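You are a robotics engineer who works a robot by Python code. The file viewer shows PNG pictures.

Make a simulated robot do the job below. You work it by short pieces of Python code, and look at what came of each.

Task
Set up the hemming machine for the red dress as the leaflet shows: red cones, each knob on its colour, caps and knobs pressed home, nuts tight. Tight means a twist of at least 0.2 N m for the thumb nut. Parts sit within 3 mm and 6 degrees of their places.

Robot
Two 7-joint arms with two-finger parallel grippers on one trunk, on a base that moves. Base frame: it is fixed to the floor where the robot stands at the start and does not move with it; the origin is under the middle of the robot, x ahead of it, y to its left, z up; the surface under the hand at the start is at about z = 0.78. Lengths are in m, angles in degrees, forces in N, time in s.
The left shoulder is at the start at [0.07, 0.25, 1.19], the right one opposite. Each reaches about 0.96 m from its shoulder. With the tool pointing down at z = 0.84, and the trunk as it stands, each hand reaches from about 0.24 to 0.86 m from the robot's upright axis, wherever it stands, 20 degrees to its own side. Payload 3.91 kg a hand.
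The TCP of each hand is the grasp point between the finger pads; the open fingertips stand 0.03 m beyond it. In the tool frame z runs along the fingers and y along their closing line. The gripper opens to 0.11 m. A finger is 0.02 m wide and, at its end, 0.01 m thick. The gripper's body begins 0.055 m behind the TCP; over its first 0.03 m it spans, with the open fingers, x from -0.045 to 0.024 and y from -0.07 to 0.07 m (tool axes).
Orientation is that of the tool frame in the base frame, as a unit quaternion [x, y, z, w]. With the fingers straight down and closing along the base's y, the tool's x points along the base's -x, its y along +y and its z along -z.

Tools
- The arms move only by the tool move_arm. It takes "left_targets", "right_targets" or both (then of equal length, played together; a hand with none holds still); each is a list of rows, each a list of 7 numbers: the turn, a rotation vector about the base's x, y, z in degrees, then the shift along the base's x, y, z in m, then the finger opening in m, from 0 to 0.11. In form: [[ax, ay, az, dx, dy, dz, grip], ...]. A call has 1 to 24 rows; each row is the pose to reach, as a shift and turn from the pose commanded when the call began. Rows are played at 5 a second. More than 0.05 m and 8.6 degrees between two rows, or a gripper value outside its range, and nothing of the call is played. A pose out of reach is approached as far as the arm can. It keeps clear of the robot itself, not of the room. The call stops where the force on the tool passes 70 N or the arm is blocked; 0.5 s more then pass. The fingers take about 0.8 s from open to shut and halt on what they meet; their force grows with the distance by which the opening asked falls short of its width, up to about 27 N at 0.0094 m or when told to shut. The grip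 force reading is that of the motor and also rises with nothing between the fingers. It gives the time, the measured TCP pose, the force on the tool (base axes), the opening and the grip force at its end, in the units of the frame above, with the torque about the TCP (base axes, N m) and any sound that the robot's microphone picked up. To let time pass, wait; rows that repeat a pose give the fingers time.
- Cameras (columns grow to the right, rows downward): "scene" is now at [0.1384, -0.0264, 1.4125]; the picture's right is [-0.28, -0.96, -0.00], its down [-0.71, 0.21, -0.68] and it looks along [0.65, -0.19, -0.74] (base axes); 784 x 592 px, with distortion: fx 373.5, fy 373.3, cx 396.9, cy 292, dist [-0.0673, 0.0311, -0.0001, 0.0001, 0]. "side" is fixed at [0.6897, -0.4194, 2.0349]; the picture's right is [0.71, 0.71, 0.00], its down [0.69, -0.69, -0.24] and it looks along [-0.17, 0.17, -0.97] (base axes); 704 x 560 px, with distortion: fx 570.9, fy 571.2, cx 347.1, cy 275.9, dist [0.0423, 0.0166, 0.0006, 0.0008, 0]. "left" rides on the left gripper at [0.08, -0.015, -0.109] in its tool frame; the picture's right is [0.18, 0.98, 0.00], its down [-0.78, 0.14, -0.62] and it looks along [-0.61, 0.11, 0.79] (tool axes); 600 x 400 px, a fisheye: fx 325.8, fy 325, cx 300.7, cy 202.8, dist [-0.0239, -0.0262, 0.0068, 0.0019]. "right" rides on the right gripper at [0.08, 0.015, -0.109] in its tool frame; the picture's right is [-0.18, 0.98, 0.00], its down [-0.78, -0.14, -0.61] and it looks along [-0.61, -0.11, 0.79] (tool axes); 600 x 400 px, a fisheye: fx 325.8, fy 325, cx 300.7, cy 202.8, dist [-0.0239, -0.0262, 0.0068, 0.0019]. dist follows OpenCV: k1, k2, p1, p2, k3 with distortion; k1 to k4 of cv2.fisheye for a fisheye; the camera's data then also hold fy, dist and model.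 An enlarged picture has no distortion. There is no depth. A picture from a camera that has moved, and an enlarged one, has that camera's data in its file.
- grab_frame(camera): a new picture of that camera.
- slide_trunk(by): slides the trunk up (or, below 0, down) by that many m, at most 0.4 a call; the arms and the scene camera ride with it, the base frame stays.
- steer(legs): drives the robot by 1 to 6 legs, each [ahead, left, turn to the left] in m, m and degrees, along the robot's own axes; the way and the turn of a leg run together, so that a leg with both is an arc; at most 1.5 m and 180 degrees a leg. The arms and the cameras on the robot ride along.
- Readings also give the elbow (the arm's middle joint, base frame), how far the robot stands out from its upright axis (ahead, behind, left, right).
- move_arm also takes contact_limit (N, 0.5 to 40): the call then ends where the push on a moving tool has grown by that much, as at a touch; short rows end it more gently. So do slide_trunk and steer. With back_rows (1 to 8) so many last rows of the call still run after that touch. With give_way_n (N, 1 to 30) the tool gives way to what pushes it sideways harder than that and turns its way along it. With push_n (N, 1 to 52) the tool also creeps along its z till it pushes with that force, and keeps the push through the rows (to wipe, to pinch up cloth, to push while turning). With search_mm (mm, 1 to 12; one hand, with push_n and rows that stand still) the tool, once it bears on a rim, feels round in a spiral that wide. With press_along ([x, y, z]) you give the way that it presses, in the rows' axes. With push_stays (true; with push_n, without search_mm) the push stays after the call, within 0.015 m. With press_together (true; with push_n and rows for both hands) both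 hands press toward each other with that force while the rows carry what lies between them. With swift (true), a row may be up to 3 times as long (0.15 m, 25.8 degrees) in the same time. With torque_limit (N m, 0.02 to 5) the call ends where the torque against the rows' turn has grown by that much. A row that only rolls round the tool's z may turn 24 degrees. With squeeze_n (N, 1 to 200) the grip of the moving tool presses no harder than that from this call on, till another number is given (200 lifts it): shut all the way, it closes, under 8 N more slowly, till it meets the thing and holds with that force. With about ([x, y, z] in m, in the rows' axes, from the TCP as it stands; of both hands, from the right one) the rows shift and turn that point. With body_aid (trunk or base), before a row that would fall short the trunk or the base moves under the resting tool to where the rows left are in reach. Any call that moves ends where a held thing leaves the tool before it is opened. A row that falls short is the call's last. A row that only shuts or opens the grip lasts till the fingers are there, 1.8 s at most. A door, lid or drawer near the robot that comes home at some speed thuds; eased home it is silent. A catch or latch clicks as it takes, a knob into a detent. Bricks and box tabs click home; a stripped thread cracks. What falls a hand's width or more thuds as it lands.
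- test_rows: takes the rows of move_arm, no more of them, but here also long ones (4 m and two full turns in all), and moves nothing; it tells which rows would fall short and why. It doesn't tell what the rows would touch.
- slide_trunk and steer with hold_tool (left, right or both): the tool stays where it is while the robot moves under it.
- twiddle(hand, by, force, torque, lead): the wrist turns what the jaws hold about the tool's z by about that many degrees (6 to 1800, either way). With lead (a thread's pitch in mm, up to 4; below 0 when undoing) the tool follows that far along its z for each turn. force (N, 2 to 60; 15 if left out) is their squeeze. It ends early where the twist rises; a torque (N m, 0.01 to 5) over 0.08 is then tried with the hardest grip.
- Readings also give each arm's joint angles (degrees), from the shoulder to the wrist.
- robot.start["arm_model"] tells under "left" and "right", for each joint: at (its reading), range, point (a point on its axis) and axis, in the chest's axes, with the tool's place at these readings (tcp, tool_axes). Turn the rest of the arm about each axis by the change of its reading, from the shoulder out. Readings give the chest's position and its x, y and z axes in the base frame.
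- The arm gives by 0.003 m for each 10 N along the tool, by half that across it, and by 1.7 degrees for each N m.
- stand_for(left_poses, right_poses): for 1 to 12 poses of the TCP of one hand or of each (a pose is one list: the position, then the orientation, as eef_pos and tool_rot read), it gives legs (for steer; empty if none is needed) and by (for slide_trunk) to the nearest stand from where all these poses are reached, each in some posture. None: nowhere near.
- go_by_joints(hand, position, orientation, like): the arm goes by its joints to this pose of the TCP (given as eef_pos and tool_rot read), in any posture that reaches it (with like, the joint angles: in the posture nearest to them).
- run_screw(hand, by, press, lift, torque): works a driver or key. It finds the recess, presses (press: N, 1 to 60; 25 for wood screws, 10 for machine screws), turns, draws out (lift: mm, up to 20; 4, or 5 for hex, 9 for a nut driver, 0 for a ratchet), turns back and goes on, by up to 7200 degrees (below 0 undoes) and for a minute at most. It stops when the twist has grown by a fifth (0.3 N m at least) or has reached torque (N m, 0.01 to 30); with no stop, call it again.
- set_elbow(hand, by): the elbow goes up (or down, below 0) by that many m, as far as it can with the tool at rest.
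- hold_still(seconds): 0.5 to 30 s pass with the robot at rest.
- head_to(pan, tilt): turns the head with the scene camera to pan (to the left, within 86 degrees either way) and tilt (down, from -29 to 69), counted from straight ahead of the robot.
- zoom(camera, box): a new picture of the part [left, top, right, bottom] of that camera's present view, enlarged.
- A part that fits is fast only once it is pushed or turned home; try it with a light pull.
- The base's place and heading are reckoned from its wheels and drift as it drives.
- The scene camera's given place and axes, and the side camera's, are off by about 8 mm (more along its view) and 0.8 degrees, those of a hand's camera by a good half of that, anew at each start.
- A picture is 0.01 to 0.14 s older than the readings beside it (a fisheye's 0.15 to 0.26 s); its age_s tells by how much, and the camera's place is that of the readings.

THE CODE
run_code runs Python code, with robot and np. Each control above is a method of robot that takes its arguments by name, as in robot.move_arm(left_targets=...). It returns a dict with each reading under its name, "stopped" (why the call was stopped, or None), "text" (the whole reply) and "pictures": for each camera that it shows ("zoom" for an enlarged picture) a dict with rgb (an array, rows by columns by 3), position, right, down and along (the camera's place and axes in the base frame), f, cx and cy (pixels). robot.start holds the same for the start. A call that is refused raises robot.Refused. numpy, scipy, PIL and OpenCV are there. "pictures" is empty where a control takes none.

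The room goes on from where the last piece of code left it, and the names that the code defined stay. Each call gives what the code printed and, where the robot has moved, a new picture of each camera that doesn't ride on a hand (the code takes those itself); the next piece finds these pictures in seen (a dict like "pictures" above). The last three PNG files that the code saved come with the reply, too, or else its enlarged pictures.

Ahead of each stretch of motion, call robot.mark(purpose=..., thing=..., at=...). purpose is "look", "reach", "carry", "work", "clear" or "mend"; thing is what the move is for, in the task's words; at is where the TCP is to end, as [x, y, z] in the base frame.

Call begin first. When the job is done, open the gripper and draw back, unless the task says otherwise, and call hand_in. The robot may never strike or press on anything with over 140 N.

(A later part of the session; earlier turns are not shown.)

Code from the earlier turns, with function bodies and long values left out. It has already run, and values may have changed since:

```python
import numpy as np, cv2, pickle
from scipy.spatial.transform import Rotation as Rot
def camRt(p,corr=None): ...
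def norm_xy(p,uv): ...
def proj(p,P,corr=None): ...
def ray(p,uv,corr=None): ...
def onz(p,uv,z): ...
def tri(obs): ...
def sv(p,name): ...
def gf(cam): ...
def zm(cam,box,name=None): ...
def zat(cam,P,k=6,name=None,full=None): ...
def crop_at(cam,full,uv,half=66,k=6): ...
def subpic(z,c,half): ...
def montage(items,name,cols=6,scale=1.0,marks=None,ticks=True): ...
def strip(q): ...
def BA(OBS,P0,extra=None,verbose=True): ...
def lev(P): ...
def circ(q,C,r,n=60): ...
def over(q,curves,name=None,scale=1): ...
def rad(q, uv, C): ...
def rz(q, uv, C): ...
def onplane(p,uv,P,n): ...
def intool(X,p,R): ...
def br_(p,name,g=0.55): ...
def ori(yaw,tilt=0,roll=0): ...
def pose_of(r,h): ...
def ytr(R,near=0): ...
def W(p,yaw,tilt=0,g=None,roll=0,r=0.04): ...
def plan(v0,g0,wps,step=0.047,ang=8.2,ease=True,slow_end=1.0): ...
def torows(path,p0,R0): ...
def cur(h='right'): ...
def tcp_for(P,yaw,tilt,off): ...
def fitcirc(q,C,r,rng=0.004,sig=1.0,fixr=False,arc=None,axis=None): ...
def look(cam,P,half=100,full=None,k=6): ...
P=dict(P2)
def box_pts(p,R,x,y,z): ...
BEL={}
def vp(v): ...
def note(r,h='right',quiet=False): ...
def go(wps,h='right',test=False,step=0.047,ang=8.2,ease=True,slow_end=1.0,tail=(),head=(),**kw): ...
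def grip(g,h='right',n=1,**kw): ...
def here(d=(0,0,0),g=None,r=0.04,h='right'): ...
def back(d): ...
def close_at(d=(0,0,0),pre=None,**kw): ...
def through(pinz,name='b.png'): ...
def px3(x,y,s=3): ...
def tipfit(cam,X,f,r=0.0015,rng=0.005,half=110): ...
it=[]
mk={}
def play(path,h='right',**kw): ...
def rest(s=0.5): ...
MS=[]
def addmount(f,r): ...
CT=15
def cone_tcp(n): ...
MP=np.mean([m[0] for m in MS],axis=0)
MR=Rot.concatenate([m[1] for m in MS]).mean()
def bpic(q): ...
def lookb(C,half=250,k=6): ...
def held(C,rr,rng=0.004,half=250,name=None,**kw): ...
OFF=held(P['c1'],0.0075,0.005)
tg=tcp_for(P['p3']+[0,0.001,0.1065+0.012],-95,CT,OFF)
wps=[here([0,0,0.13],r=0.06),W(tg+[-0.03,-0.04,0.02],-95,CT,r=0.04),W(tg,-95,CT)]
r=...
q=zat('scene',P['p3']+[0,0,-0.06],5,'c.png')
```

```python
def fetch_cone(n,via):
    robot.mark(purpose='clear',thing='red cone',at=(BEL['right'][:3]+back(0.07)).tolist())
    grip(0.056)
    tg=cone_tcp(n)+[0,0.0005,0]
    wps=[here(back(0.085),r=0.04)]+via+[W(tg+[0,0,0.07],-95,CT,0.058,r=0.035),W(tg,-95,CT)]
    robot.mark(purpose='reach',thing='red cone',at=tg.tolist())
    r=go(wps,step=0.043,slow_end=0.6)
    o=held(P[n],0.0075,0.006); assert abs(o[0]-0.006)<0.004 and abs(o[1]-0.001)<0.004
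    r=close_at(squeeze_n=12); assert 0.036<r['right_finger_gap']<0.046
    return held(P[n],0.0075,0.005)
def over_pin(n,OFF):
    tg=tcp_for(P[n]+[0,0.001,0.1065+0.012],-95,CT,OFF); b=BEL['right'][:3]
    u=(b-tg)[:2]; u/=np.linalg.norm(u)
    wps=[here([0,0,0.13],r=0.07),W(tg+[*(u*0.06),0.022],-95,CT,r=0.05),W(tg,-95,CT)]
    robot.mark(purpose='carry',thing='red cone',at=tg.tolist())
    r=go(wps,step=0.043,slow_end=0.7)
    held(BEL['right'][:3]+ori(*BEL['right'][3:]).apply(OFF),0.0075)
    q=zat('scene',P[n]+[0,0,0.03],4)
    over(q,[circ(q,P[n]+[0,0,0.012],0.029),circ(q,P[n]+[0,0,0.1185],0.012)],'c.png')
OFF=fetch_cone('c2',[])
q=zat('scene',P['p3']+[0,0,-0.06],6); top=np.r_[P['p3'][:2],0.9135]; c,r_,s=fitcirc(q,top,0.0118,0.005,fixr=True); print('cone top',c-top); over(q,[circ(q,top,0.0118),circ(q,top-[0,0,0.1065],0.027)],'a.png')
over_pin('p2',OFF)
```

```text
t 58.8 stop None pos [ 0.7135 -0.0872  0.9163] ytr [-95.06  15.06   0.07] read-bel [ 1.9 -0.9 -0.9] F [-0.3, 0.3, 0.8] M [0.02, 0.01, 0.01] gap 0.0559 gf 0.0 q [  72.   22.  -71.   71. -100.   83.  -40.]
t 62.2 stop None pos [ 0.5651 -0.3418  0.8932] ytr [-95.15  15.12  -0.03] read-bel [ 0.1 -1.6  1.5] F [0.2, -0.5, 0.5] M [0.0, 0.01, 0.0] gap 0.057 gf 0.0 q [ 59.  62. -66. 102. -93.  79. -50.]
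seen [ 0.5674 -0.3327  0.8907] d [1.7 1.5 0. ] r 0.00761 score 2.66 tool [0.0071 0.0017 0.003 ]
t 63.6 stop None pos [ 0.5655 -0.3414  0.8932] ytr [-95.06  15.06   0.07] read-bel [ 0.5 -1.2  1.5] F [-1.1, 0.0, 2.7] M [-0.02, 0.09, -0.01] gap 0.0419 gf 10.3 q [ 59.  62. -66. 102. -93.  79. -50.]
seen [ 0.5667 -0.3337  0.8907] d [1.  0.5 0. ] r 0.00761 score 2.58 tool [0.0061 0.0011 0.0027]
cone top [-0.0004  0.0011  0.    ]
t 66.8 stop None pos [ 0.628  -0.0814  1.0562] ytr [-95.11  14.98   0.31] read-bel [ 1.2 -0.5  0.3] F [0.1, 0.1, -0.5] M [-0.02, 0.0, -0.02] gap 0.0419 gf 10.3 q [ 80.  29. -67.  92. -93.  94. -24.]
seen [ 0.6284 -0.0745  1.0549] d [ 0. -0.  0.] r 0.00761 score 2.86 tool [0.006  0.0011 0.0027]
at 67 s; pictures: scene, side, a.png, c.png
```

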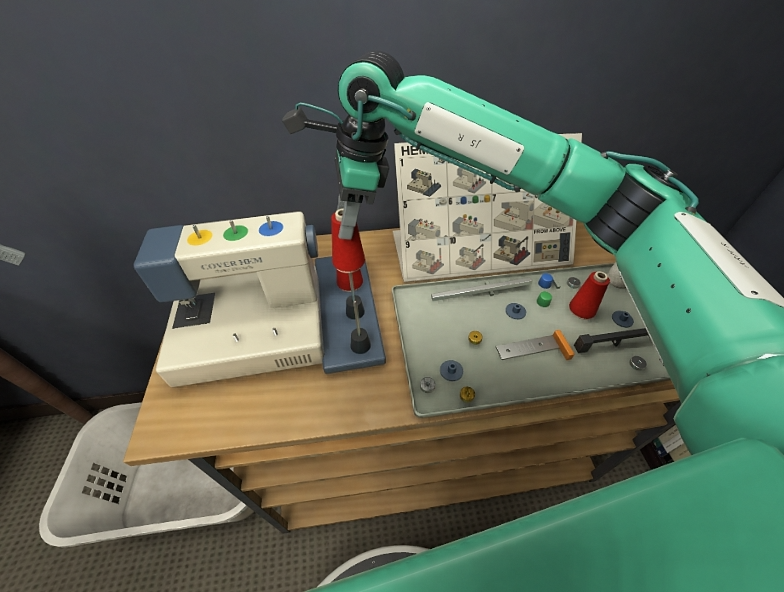

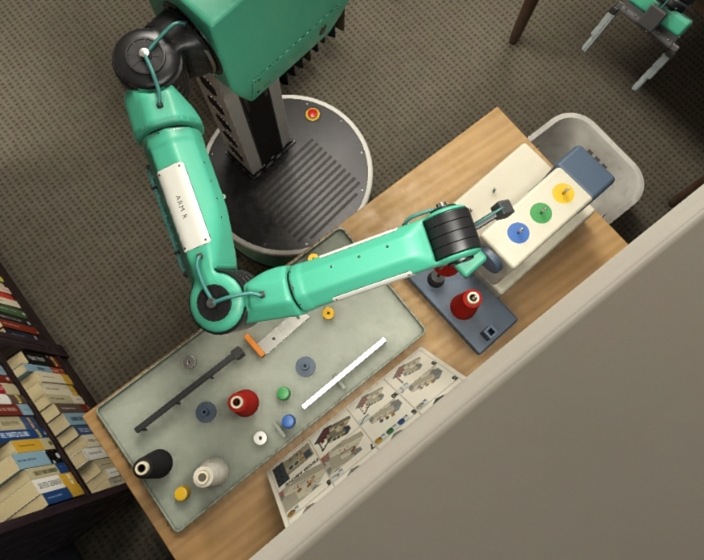

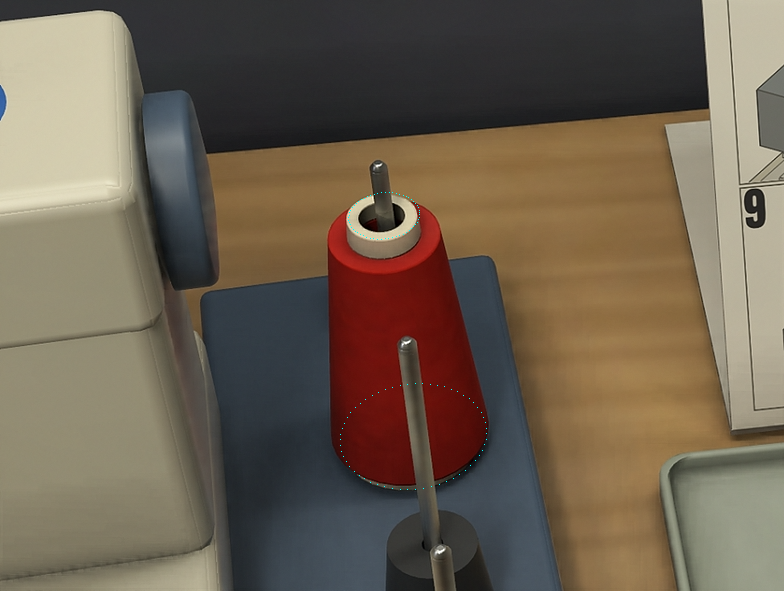

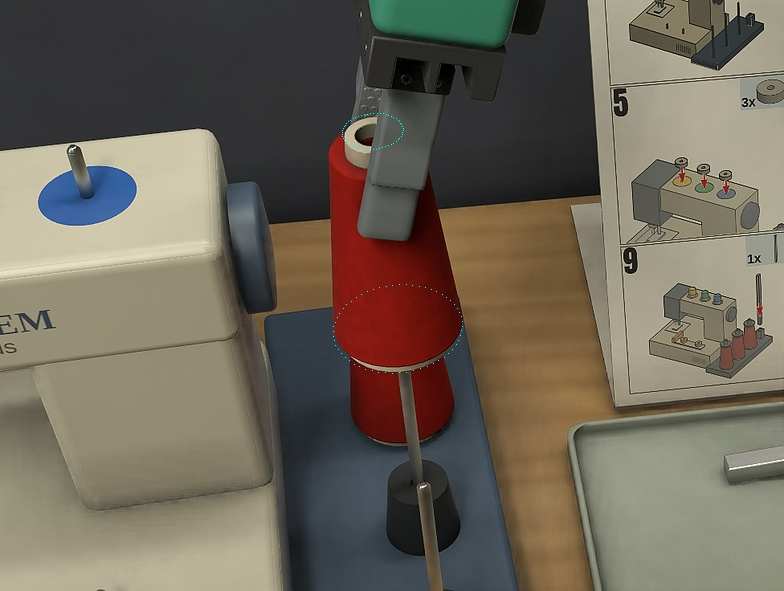

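```python
def lower_cone(d=(0,0)):
    robot.mark(purpose='carry',thing='red cone',at=(BEL['right'][:3]+[d[0],d[1],-0.141]).tolist())
    r=go([here([d[0],d[1],-0.01],r=0.005),here([d[0],d[1],-0.098])],step=0.022)
    assert not r['stopped']
    r=go([here([0,0,-0.047])],step=0.006,ease=False,contact_limit=4)
    print('z',BEL['right'][2]); assert BEL['right'][2]<0.9195
lower_cone()
OFF=fetch_cone('c3',[])
over_pin('p1',OFF)
```

```text
t 68.4 stop None pos [ 0.6299 -0.0813  0.9567] ytr [-95.11  14.98   0.31] read-bel [ 3.1 -0.4 -1.2] F [0.4, 0.3, -0.5] M [-0.01, -0.03, -0.02] gap 0.0419 gf 9.7 q [ 72.  30. -71.  92. -99.  86. -26.]
t 71.0 stop stopped in row 8 (right hand): the force on the tool changed by as much as was asked; the commanded pose now lies on the row's line, as far along as the tool got pos [ 0.6286 -0.0811  0.9169] ytr [-95.11  14.98   0.31] read-bel [ 1.8 -0.2 -1.2] F [1.3, -0.2, 0.8] M [0.01, -0.02, 0.0] gap 0.0419 gf 10.6 q [  69.   30.  -72.   91. -102.   83.  -27.]
   TEXT: ["stopped in row 8 (right hand): the force on the tool changed by as much as was asked; the commanded pose now lies on the row's line, as far along as the tool got"]
z 0.9180683647249023
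t 71.5 stop None pos [ 0.6291 -0.08    0.9167] ytr [-95.11  14.82   0.32] read-bel [ 2.3  0.9 -1.4] F [-0.2, 0.4, -0.5] M [0.0, 0.02, -0.01] gap 0.056 gf 0.0 q [  69.   30.  -72.   91. -102.   83.  -27.]
t 75.7 stop None pos [ 0.5218 -0.5569  0.8899] ytr [-95.12  15.05   0.22] read-bel [ 2.4  1.2 -1.9] F [0.1, 0.3, 0.3] M [0.01, 0.0, 0.0] gap 0.057 gf 0.1 q [ 53.  79. -63.  88. -81.  77. -80.]
seen [ 0.5187 -0.5516  0.8908] d [-1.3  0.5  0. ] r 0.00771 score 2.63 tool [ 0.006  -0.0012  0.0026]
t 76.9 stop None pos [ 0.5218 -0.5568  0.89  ] ytr [-95.24  14.97  -0.03] read-bel [ 2.4  1.3 -1.8] F [-0.5, 1.0, 0.1] M [0.02, -0.02, 0.0] gap 0.0423 gf 9.9 q [ 53.  79. -63.  88. -81.  78. -80.]
seen [ 0.5208 -0.5536  0.8908] d [ 0.8 -1.4  0. ] r 0.00771 score 2.65 tool [0.0042 0.001  0.0022]
t 81.2 stop None pos [ 0.548  -0.0735  1.0549] ytr [-95.24  14.97  -0.03] read-bel [ 5.1 -1.1 -1. ] F [-1.1, 0.4, -0.8] M [0.0, -0.01, 0.04] gap 0.0423 gf 10.0 q [ 78.  33. -67. 108. -91.  94. -12.]
seen [ 0.5443 -0.0679  1.0549] d [ 0. -0.  0.] r 0.00772 score 2.73 tool [0.0042 0.001  0.0022]
at 81 s; pictures: scene, side, c.png
```

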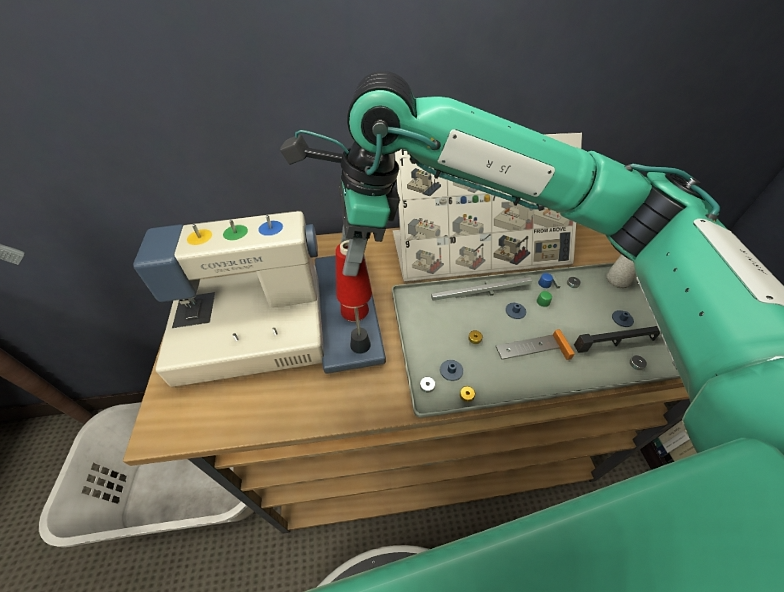

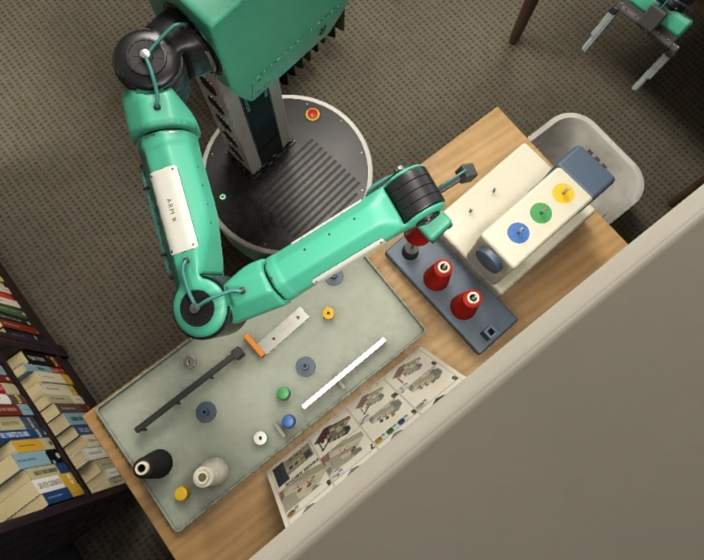

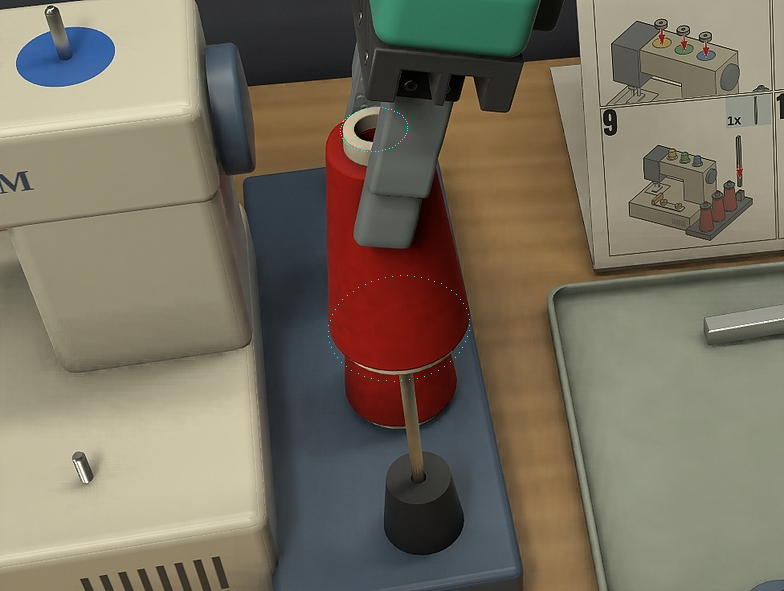

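```python
q=zat('left',P['p1']+[0,0,0.03],6); over(q,[circ(q,P['p1']+[0,0,0.012],0.028),proj(q,P['p1'])],'a.png')
q=lookb(P['p2'],150); c,r_,s=fitcirc(q,P['p2'],0.0015,0.006,fixr=True); print((c-P['p2'])*1000); over(q,[proj(q,c),proj(q,P['p2'])],'b.png',scale=2)
```

```text
[-0.993  -0.2552  0.    ]
at 81 s; pictures: a.png, b.png
```

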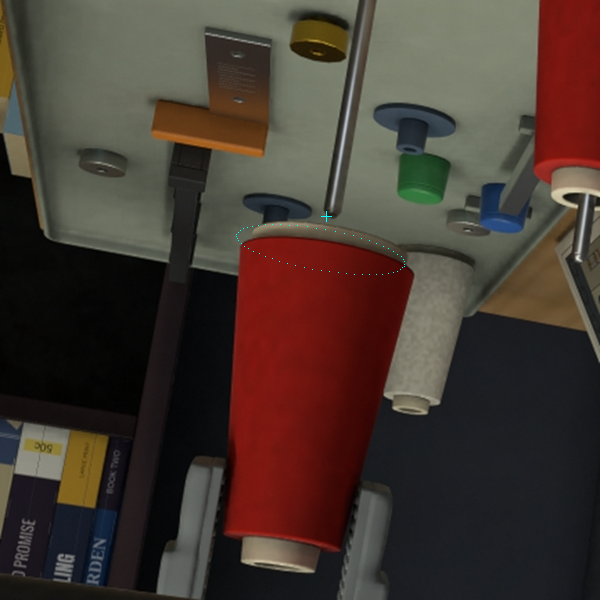

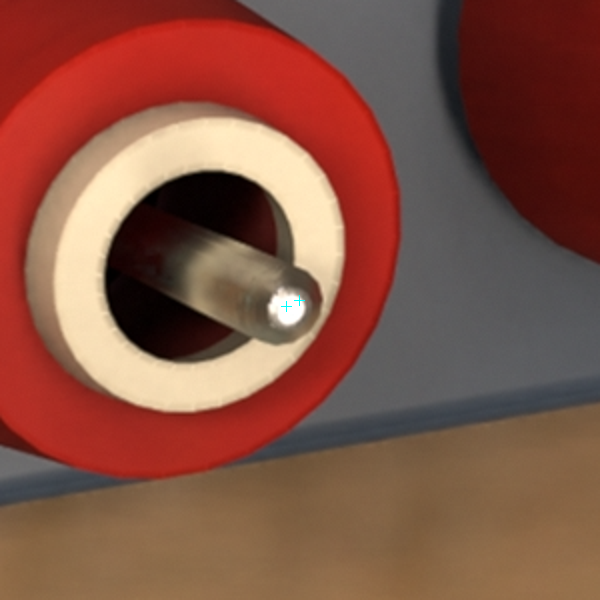

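```python
lower_cone((-0.0007,-0.0005))
robot.mark(purpose='clear',thing='red cone',at=(BEL['right'][:3]+back(0.07)).tolist())
grip(0.056)
def cap_tcp(n): return np.r_[P[n][:2]+[-0.0005,0.0005],0.8195]
tg=cap_tcp('cap1')
wps=[here(back(0.08),r=0.03),W(tg+[0,0,0.10],-95,0,0.032,r=0.06),W(tg,-95,0,0.030)]
robot.mark(purpose='reach',thing='cap',at=tg.tolist())
r=go(wps,step=0.04,slow_end=0.5,tail=[None])
held(P['cap1'],0.0035,0.006,name='a.png'); zat('scene',P['cap1'],6,'b.png'); zat('scene',P['p2']-[0,0,0.05],4,'c.png')
```

```text
t 82.8 stop None pos [ 0.544  -0.0741  0.9557] ytr [-95.15  14.96  -0.02] read-bel [ 1.8 -1.2 -2.2] F [-0.2, -0.2, -0.5] M [0.0, 0.01, 0.02] gap 0.0423 gf 9.9 q [  70.   34.  -72.  108. -100.   86.  -15.]
t 85.4 stop stopped in row 8 (right hand): the force on the tool changed by as much as was asked; the commanded pose now lies on the row's line, as far along as the tool got pos [ 0.5457 -0.0742  0.9147] ytr [-95.24  14.97  -0.03] read-bel [ 3.5 -1.3 -2.2] F [0.6, 0.6, -0.9] M [0.0, 0.03, 0.0] gap 0.0423 gf 10.3 q [  67.   34.  -74.  107. -104.   83.  -16.]
   TEXT: ["stopped in row 8 (right hand): the force on the tool changed by as much as was asked; the commanded pose now lies on the row's line, as far along as the tool got"]
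z 0.9169428233184297
t 85.9 stop None pos [ 0.5454 -0.074   0.9149] ytr [-95.16  14.88  -0.1 ] read-bel [ 3.2 -1.1 -2. ] F [0.3, 0.1, 0.4] M [0.0, 0.03, 0.01] gap 0.0562 gf 0.0 q [  67.   34.  -74.  107. -104.   83.  -16.]
t 88.7 stop None pos [ 0.4586 -0.2248  0.8171] ytr [-94.78   0.09   0.24] read-bel [ 1.1 -1.8 -2.4] F [0.3, 0.6, 4.5] M [0.0, 0.09, -0.02] gap 0.0297 gf 0.1 q [  58.   52.  -81.  119. -115.   85.  -19.]
seen [ 0.4586 -0.2235  0.8011] d [0.6 0.  0. ] r 0.00356 score 1.25 tool [-0.0004  0.0012  0.0184]
at 89 s; pictures: scene, side, a.png, b.png, c.png
```

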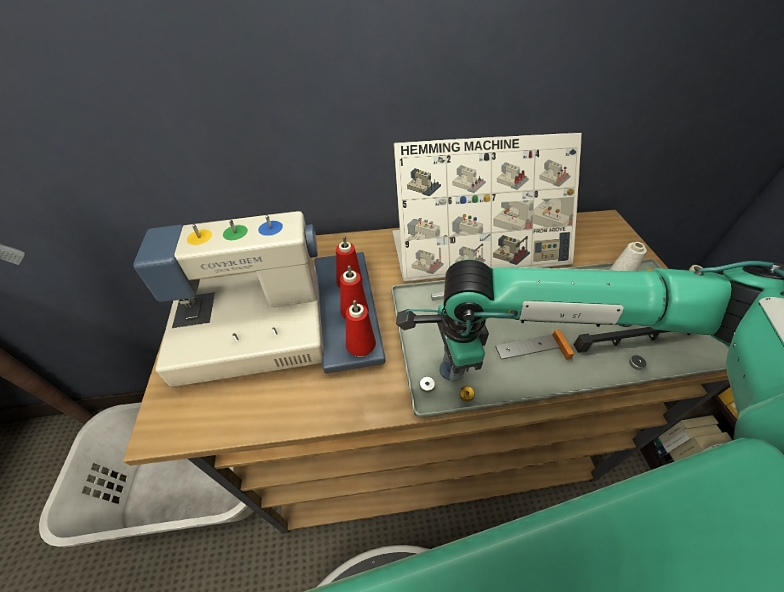

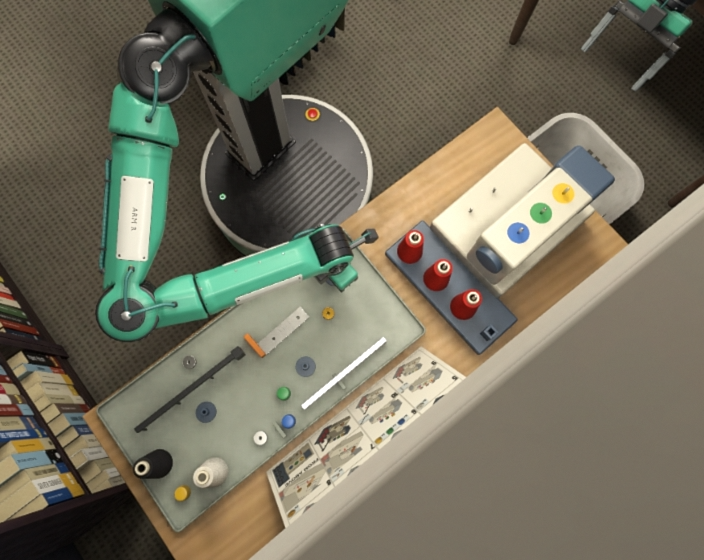

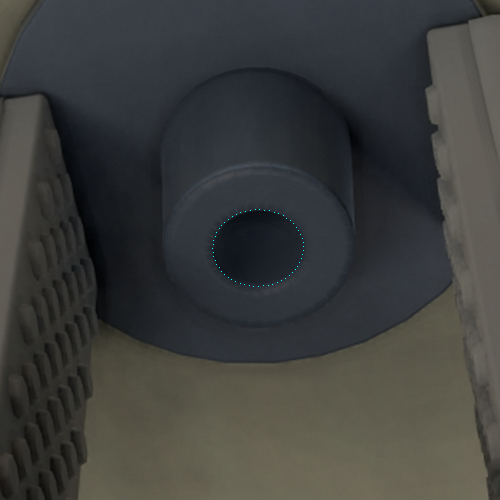

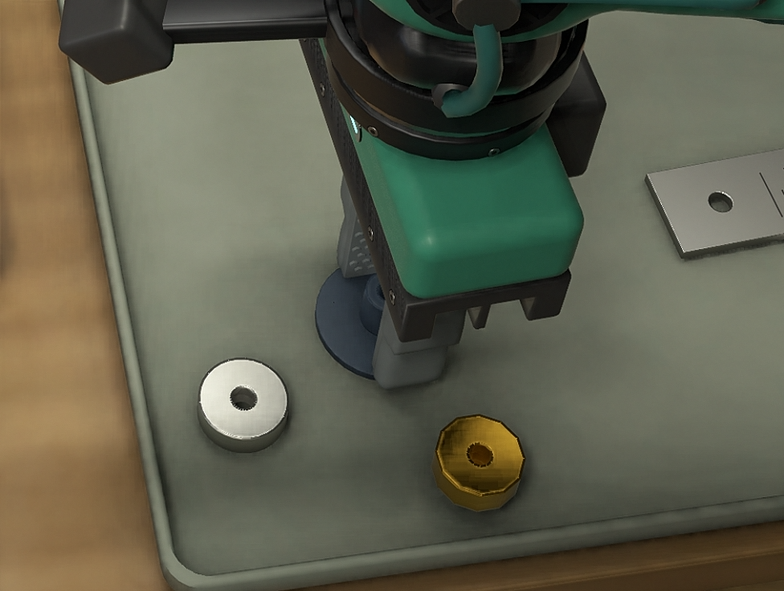

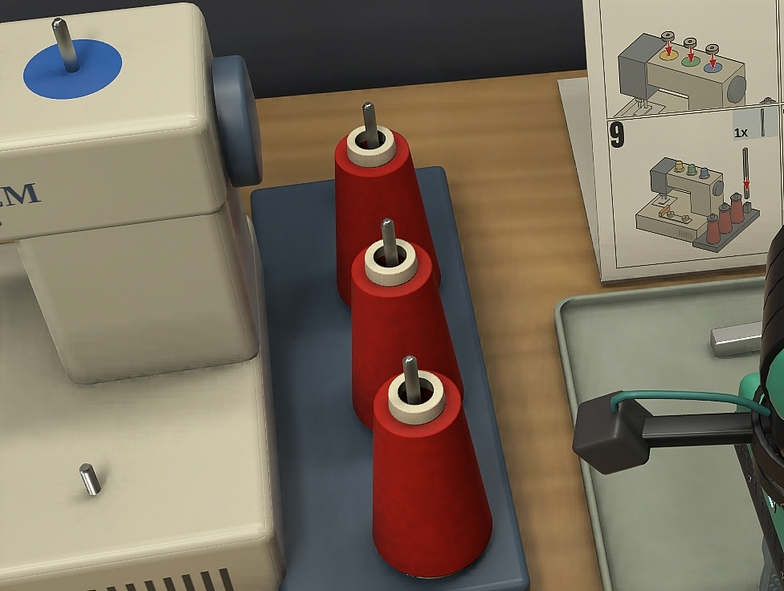

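```python
BEL['right'][2]=0.8160
def cone_check(zt=0.9135,r=0.0118):
    for n in ('p1','p2','p3'):
        o=[];t=[]
        for cam in ('scene','side'):
            f=gf(cam); top=np.r_[P[n][:2],zt]; q=look(cam,top,120,f); c,r_,s=fitcirc(q,top,0.0076,0.004,fixr=True); o.append((q,proj(q,c)))
            c2,_,s2=fitcirc(q,P[n],0.0015,0.003,fixr=True); t.append((q,proj(q,c2)))
            it.append((n+cam,q)); mk[n+cam]=[proj(q,c),proj(q,c2)]
        X,e=tri(o); T,e2=tri(t); print(n,'cone top',X,e,'tip',T,e2,'off mm',((X-T)*1000).round(1))
it=[];mk={}; cone_check(); montage(it,'a.png',cols=3,scale=1.3,marks=mk)
```

```text
p1 cone top [ 0.5441 -0.0699  0.9145] [np.float64(0.0), np.float64(0.0)] tip [ 0.5442 -0.0689  0.936 ] [np.float64(0.0), np.float64(0.0)] off mm [ -0.1  -1.  -21.4]
p2 cone top [ 0.6278 -0.0748  0.9145] [np.float64(0.0), np.float64(0.0)] tip [ 0.6286 -0.0754  0.9359] [np.float64(0.1), np.float64(0.1)] off mm [ -0.9   0.7 -21.4]
p3 cone top [ 0.7119 -0.0806  0.9145] [np.float64(0.0), np.float64(0.0)] tip [ 0.7129 -0.0817  0.9351] [np.float64(0.1), np.float64(0.1)] off mm [ -1.    1.  -20.6]
at 89 s; pictures: a.png
```

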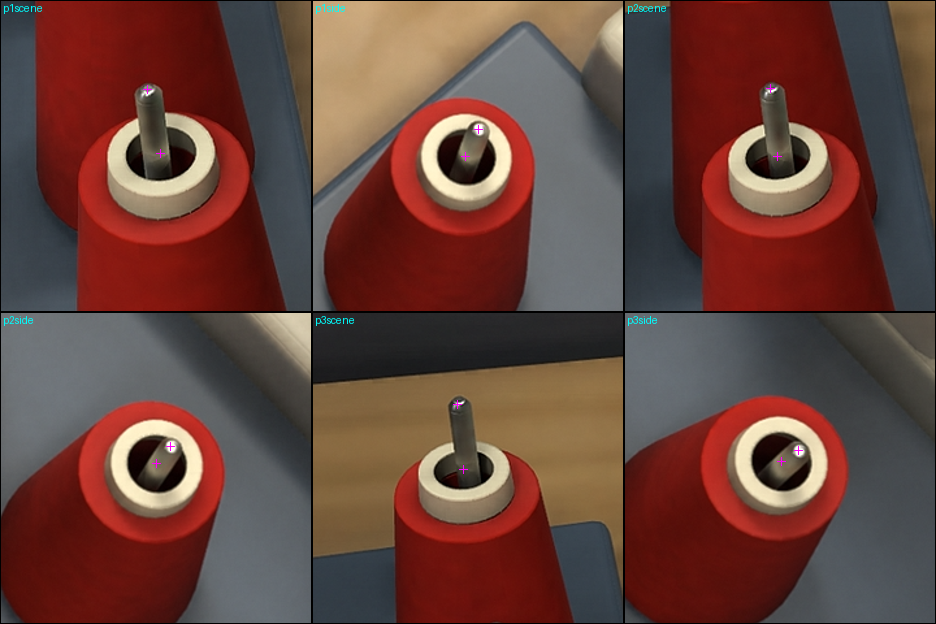

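```python
r=close_at([0,0,0.0022],pre=0.024,squeeze_n=20)
OFF=held(P['cap1'],0.0035,0.004)
assert 0.010<r['right_finger_gap']<0.018
def cap_over(n,OFF,bias=(0,0.0005)):
    tg=tcp_for(P[n]+[*bias,0.017+0.008],-95,0,OFF); b=BEL['right'][:3]
    u=(b-tg)[:2]; u/=np.linalg.norm(u)
    wps=[here([0,0,0.10],r=0.07),W(tg+[*(u*0.09),0.025],-95,0,r=0.06),W(tg+[0,0,0.018],-95,0,r=0.012),W(tg,-95,0)]
    robot.mark(purpose='carry',thing='cap',at=tg.tolist())
    return go(wps,step=0.043,slow_end=0.4,tail=[None,None])
def rel_pins(n,others,name='a.png'):
    p,R=vp(BEL['right']); C=p+R.apply(OFF)
    q=lookb(C,150); c,r_,s=fitcirc(q,C,0.0035,0.003); it=[('part',q)]; mk={'part':[proj(q,c)]}; print('part d',((c-C)*1000).round(1),r_)
    ds=[]
    for o in others:
        q=lookb(P[o],150); c2,_,s=fitcirc(q,P[o],0.0015,0.005,fixr=True); it.append((o,q)); mk[o]=[proj(q,c2),proj(q,P[o])]
        d=(c2-P[o]+P[n]-c); ds.append(d); print(o,'seen-model',((c2-P[o])*1000).round(1),'needed',(d[:2]*1000).round(1))
    montage(it,name,cols=3,scale=1.2,marks=mk); return np.array(ds)[:,:2]
r=cap_over('p3',OFF)
ds=rel_pins('p3',['p2','p1']); q=zat('scene',P['p3'],6,'b.png')
```

```text
t 89.6 stop None pos [ 0.4597 -0.2241  0.8192] ytr [-94.78  -0.08  -0.08] read-bel [ 2.2 -1.1  1. ] F [0.7, 0.1, 0.2] M [0.0, 0.0, 0.0] gap 0.0147 gf 12.3 q [  58.   52.  -81.  119. -115.   85.  -19.]
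seen [ 0.4584 -0.2224  0.8011] d [0.4 1.1 0. ] r 0.00336 score 0.89 tool [0.0007 0.0008 0.0171]
t 92.9 stop None pos [ 0.7137 -0.0825  0.9783] ytr [-94.94   0.08   0.08] read-bel [ 1.5 -0.4 -0.1] F [0.5, 0.3, 0.4] M [-0.01, -0.03, 0.01] gap 0.0146 gf 15.9 q [  81.   17.  -76.   68. -103.   97.  -36.]
part d [ 0.3 -0.3  0. ] 0.003451765482945378
p2 seen-model [1.9 0.8 0. ] needed [1.6 0.6]
p1 seen-model [2.8 1.4 0. ] needed [2.5 1.2]
at 93 s; pictures: scene, side, a.png, b.png
```

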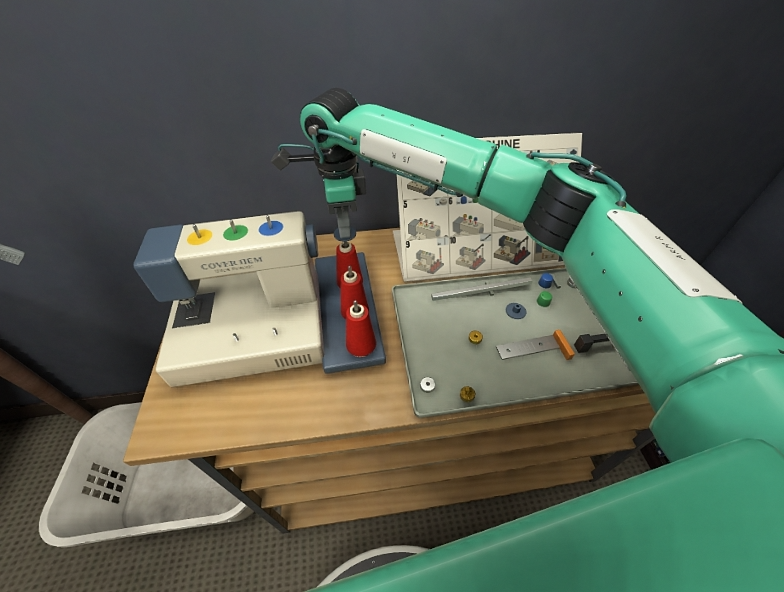

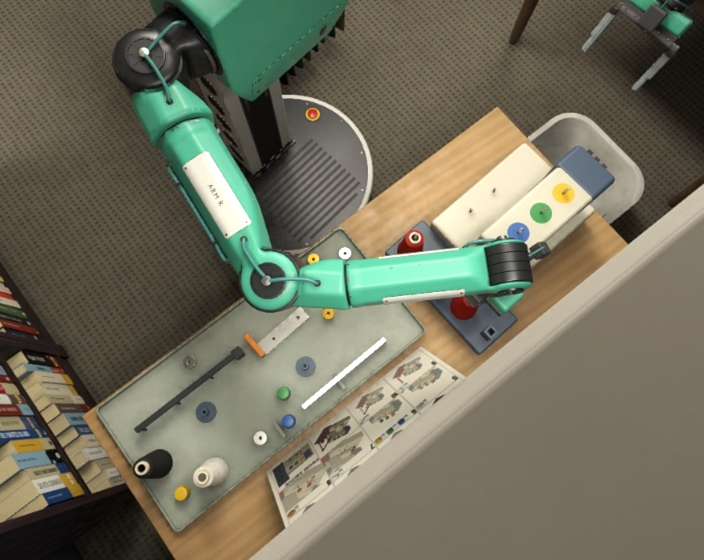

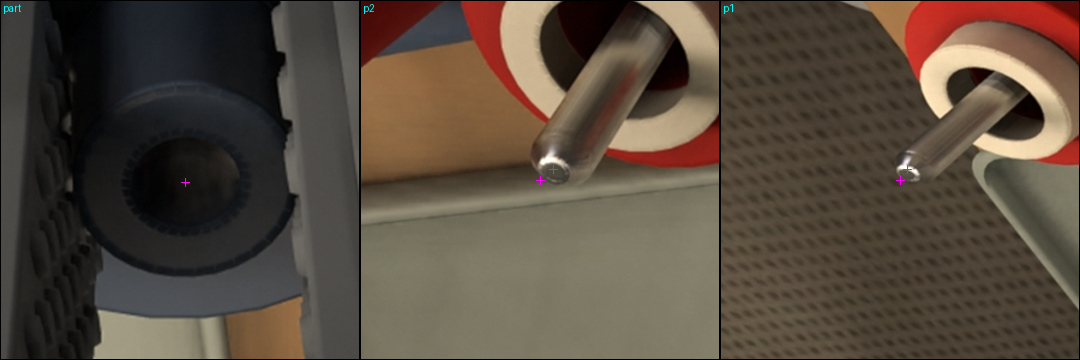

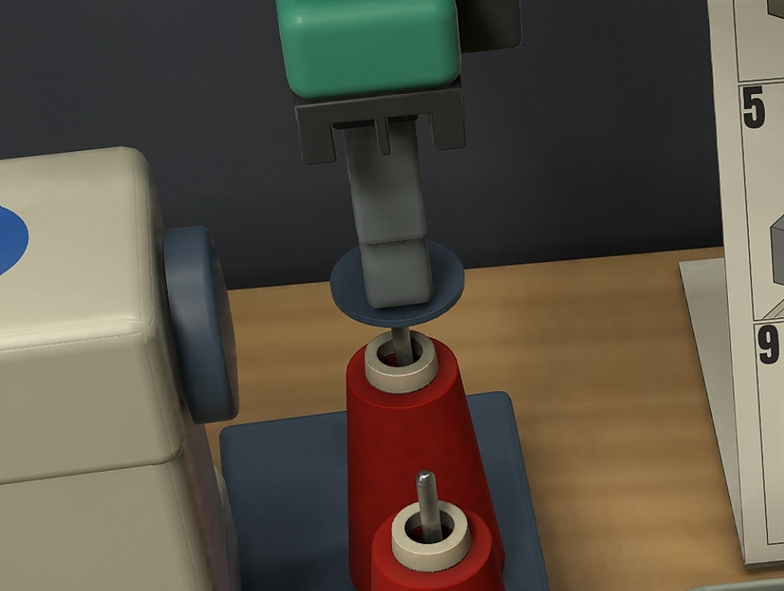

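```python
robot.mark(purpose='carry',thing='cap',at=(BEL['right'][:3]+[0.0007,-0.0002,-0.030]).tolist())
z0=BEL['right'][2]
r=go([here([0.0007,-0.0002,-0.003],r=0.002),here([0.0007,-0.0002,-0.033])],step=0.005,ease=False,contact_limit=6)
print('went',z0-BEL['right'][2]); q=zat('scene',P['p3'],6,'b.png'); zat('right',P['p3'],4,'a.png')
```

```text
t 95.0 stop stopped in row 7 (right hand): the force on the tool changed by as much as was asked; the commanded pose now lies on the row's line, as far along as the tool got pos [ 0.7149 -0.0821  0.952 ] ytr [-94.94   0.25   0.07] read-bel [ 2.   0.2 -0.1] F [-1.0, 2.5, 2.2] M [0.08, -0.02, -0.03] gap 0.0146 gf 16.2 q [  79.   17.  -76.   68. -104.   95.  -37.]
   TEXT: ['heard: snap', "stopped in row 7 (right hand): the force on the tool changed by as much as was asked; the commanded pose now lies on the row's line, as far along as the tool got"]
went 0.02634780501057954
at 95 s; pictures: scene, side, b.png, a.png
```

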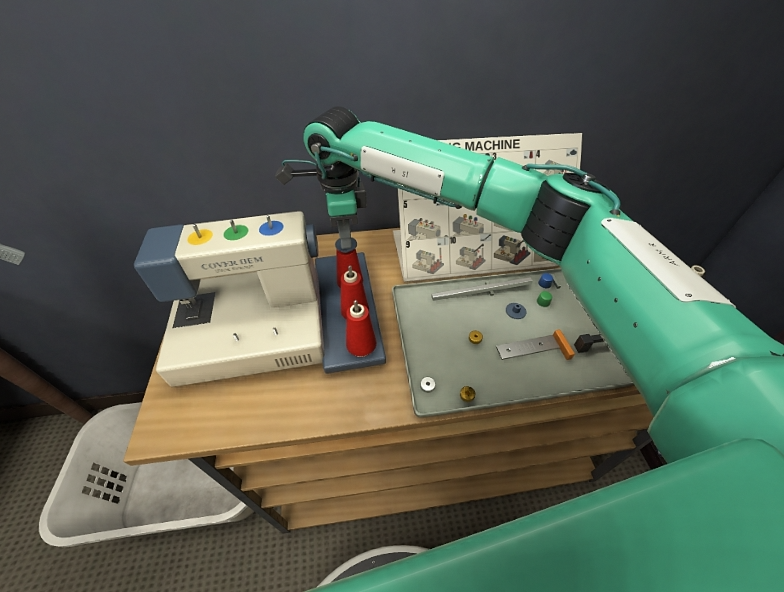

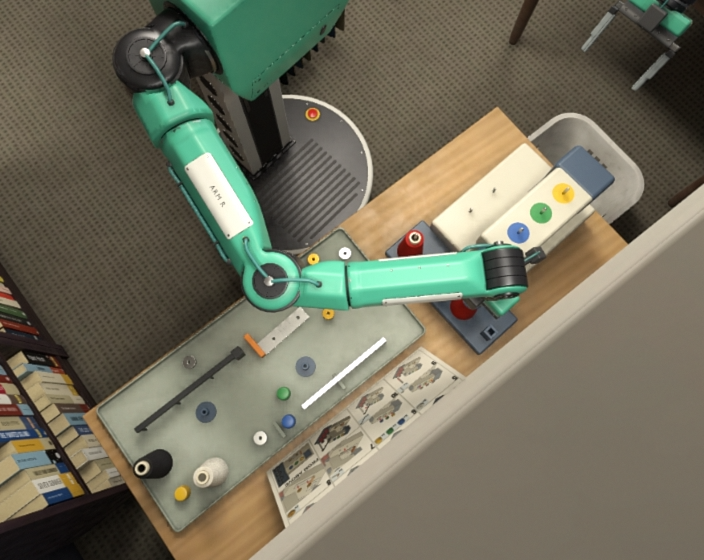

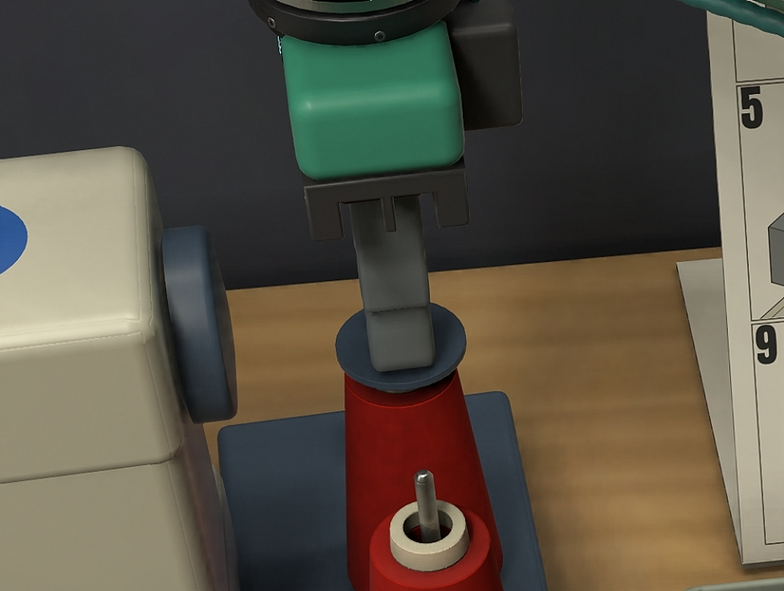

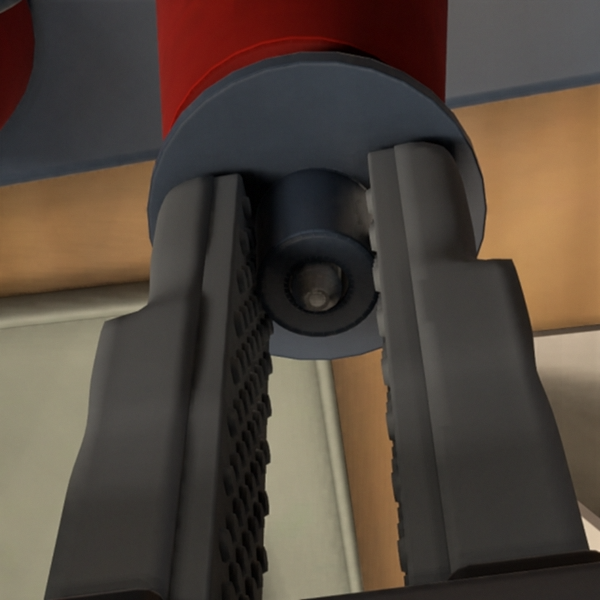

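```python
robot.mark(purpose='work',thing='cap',at=(BEL['right'][:3]+[0,0,-0.004]).tolist())
r=go([here([0,0,-0.010])],step=0.002,ease=False,contact_limit=18)
print('went',z0-BEL['right'][2]); q=zat('scene',P['p3'],6,'b.png'); zat('right',P['p3'],4,'a.png')
```

```text
t 96.5 stop None pos [ 0.7156 -0.0813  0.9497] ytr [-94.94   0.33   0.15] read-bel [2.7 1.  7.6] F [-1.9, 0.7, 16.3] M [0.01, 0.13, -0.04] gap 0.0148 gf 16.3 q [  79.   17.  -77.   67. -104.   94.  -37.]
went 0.03634780501057955
at 97 s; pictures: scene, side, b.png, a.png
```

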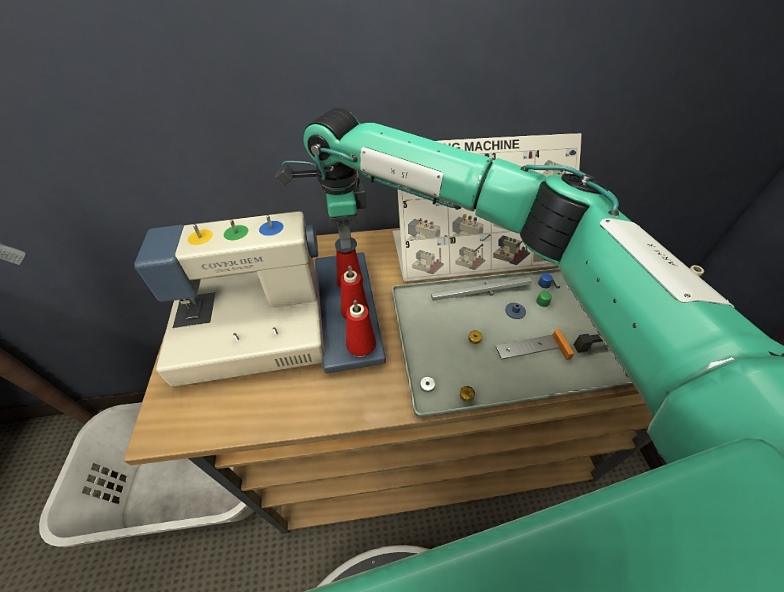

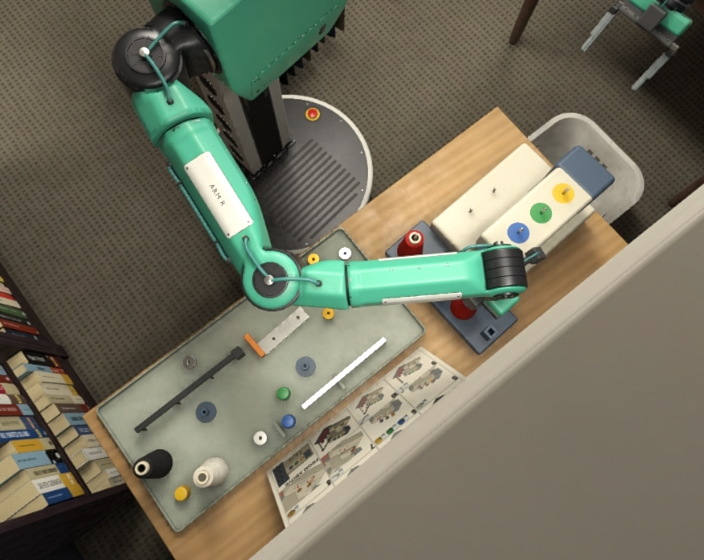

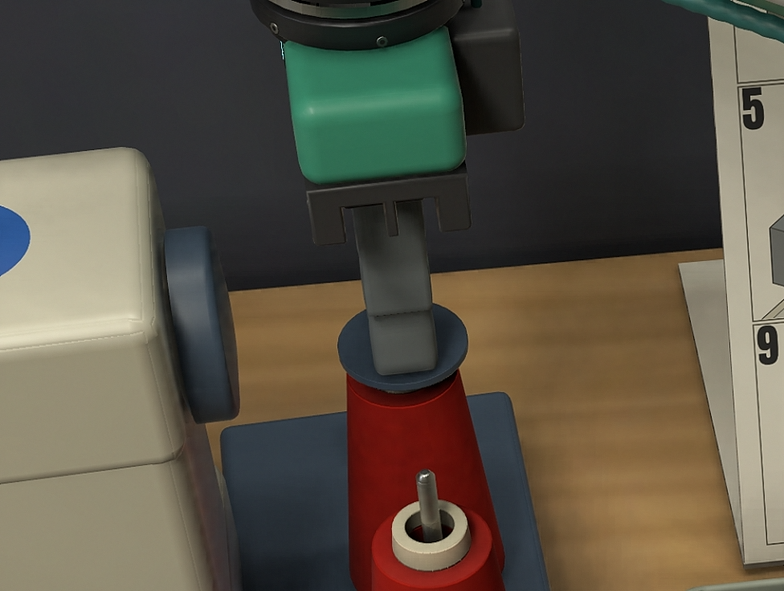

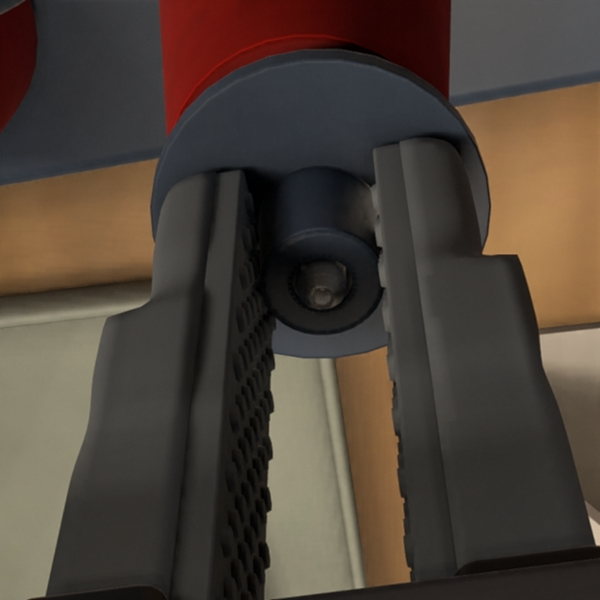

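```python
q=zat('scene',P['p3'],6)
for u in ((338,344),(468,343),(403,306)): print(rz(q,u,P['p3']))
for z in (0.9175,0.9195,0.9215):
    print(z,proj(q,np.r_[P['p3'][:2],z]),proj(q,np.r_[P['p3'][:2]-np.array([0.021,-0.002]),z]),proj(q,np.r_[P['p3'][:2]-np.array([0.021,-0.002]),z-0.003]))
print('p2 tip',proj(q,P['p2']))
s=subpic(q,(403,360),90); over(s,[circ(s,np.r_[P['p3'][:2],0.9175],0.021),circ(s,np.r_[P['p3'][:2],0.9145],0.021),circ(s,np.r_[P['p3'][:2]+[-0.001,0.001],0.9065],0.012)],'a.png',scale=4)
o=[]
for cam in ('scene','side'):
    f=gf(cam); qq=look(cam,P['cap2'],120,f)
    for z,rr in ((0.7873,0.021),(0.8012,0.0035)):
        c,r_,sc=fitcirc(qq,np.r_[P['cap2'][:2],z],rr,0.003); print(cam,z,c,r_)
qq=zat('left',P['cap2'],6); s=subpic(qq,proj(qq,P['cap2']),70); over(s,[circ(s,np.r_[P['cap2'][:2],0.7873],0.021),circ(s,np.r_[P['cap2'][:2],0.7843],0.021),circ(s,P['cap2'],0.0075)],'b.png',scale=4)
```

```text
(np.float64(0.021006202538059474), np.float64(0.9203195836246034))
(np.float64(0.022234714752086097), np.float64(0.9144759156936861))
(np.float64(0.002068723738774379), np.float64(0.9327423189493826))
0.9175 [401.3612 341.9313] [406.8874 382.8763] [407.7755 389.6953]
0.9195 [400.7664 337.3666] [406.2923 378.3072] [407.184  385.1539]
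0.9215 [400.1691 332.7836] [405.6948 373.7195] [406.5902 380.5941]
p2 tip [424.4133 472.4584]
scene 0.7873 [ 0.5551 -0.4088  0.7873] 0.021823775400934713
scene 0.8012 [ 0.5557 -0.4094  0.8012] 0.00354175328081069
side 0.7873 [ 0.5559 -0.4093  0.7873] 0.021742066543179797
side 0.8012 [ 0.5561 -0.4096  0.8012] 0.003691495927220735
at 97 s; pictures: a.png, b.png
```

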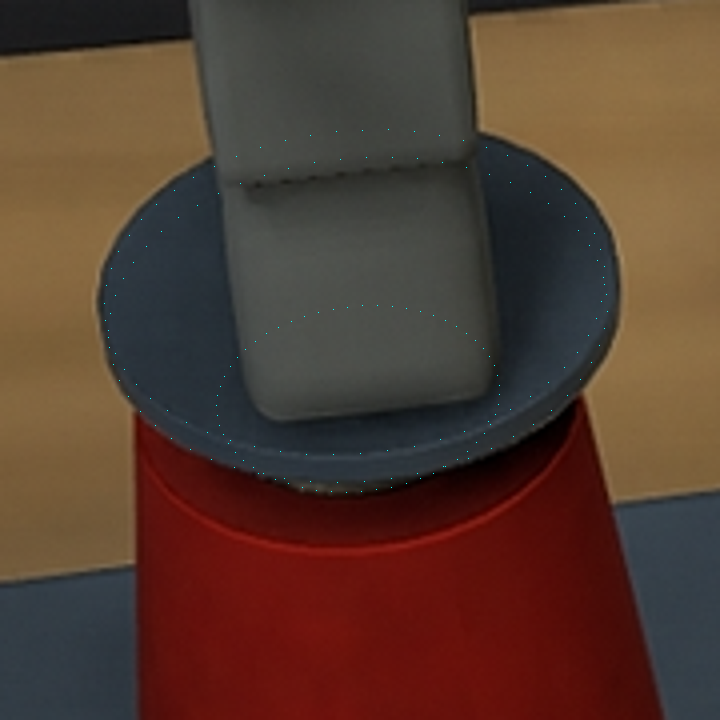

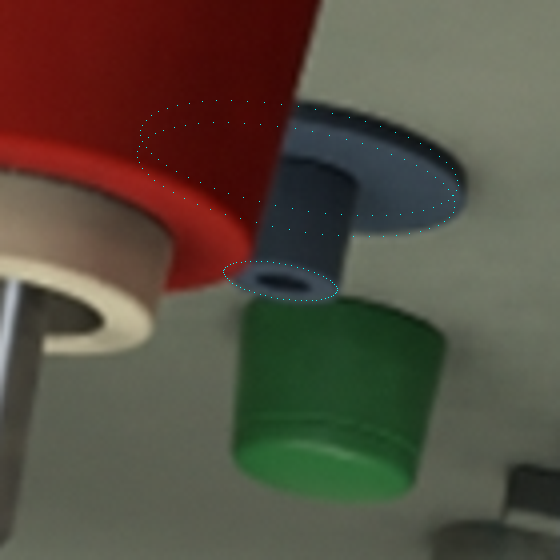

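```python
def fetch_cap(n,relief=0.0):
    b=BEL['right'].copy(); b[2]+=relief
    robot.mark(purpose='clear',thing='cap',at=(b[:3]+[0,0,0.04]).tolist())
    play(np.array([np.r_[b,0.03]]*(2 if relief else 1)))
    tg=np.r_[P[n][:2]+[0,0.0005],0.8192]; u=(tg-b[:3])[:2]; u/=np.linalg.norm(u)
    wps=[here([0,0,0.05],r=0.025),W(np.r_[b[:2]+u*0.1,1.0],-95,0,r=0.08),W(tg+[0,0,0.09],-95,0,0.03,r=0.06),W(tg,-95,0,0.030)]
    robot.mark(purpose='reach',thing='cap',at=tg.tolist())
    r=go(wps,step=0.045,slow_end=0.45,tail=[None])
    o=held(P[n],0.0035,0.005); assert abs(o[0])<0.004 and abs(o[1]-0.001)<0.004 and r['right_ft_force'][2]<4
    r=close_at(squeeze_n=20); assert 0.012<r['right_finger_gap']<0.018
    return held(P[n],0.0035,0.004)
OFF=fetch_cap('cap2',0.008)
zat('scene',P['p3'],6,'c.png')
r=cap_over('p2',OFF,bias=(0.0008,0.0003))
ds=rel_pins('p2',['p1','p3']); q=zat('scene',P['p2'],6,'b.png')
```

```text
t 97.3 stop None pos [ 0.7155 -0.084   0.9504] ytr [-94.94   0.17   0.15] read-bel [ 2.6 -1.7  0.3] F [0.1, 0.5, 3.4] M [0.01, -0.01, -0.01] gap 0.0293 gf 0.0 q [  79.   17.  -77.   68. -104.   95.  -37.]
t 100.8 stop None pos [ 0.5574 -0.4099  0.8176] ytr [-94.94   0.33   0.15] read-bel [ 1.2 -0.8 -1.6] F [-0.1, -0.1, -0.4] M [0.02, 0.01, -0.03] gap 0.0294 gf 0.0 q [  60.   63.  -76.   97. -105.   78.  -51.]
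seen [ 0.5557 -0.4085  0.8012] d [-0.5  1.1  0. ] r 0.00354 score 1.49 tool [ 0.0005 -0.0006  0.018 ]
t 102.0 stop None pos [ 0.559  -0.4102  0.8186] ytr [-94.78   0.08  -0.08] read-bel [ 2.8 -1.1 -0.6] F [-0.4, 0.1, 0.0] M [0.01, 0.0, -0.01] gap 0.014 gf 15.8 q [  60.   63.  -76.   97. -105.   78.  -51.]
seen [ 0.5571 -0.4101  0.8012] d [ 0.9 -0.5  0. ] r 0.00344 score 1.06 tool [-0.001  0.001  0.018]
t 105.7 stop None pos [ 0.6309 -0.0744  0.977 ] ytr [-94.94   0.25   0.23] read-bel [ 2.5 -0.3 -2.3] F [0.0, -0.8, -0.3] M [-0.04, 0.0, -0.01] gap 0.014 gf 16.2 q [  78.   24.  -75.   88. -102.   99.  -23.]
part d [ 0.1 -0.   0. ] 0.0034221767033464847
p1 seen-model [-1.3 -0.8  0. ] needed [-2.2 -1.1]
p3 seen-model [-0.1 -1.   0. ] needed [-1.  -1.2]
at 106 s; pictures: scene, side, c.png, a.png, b.png
```

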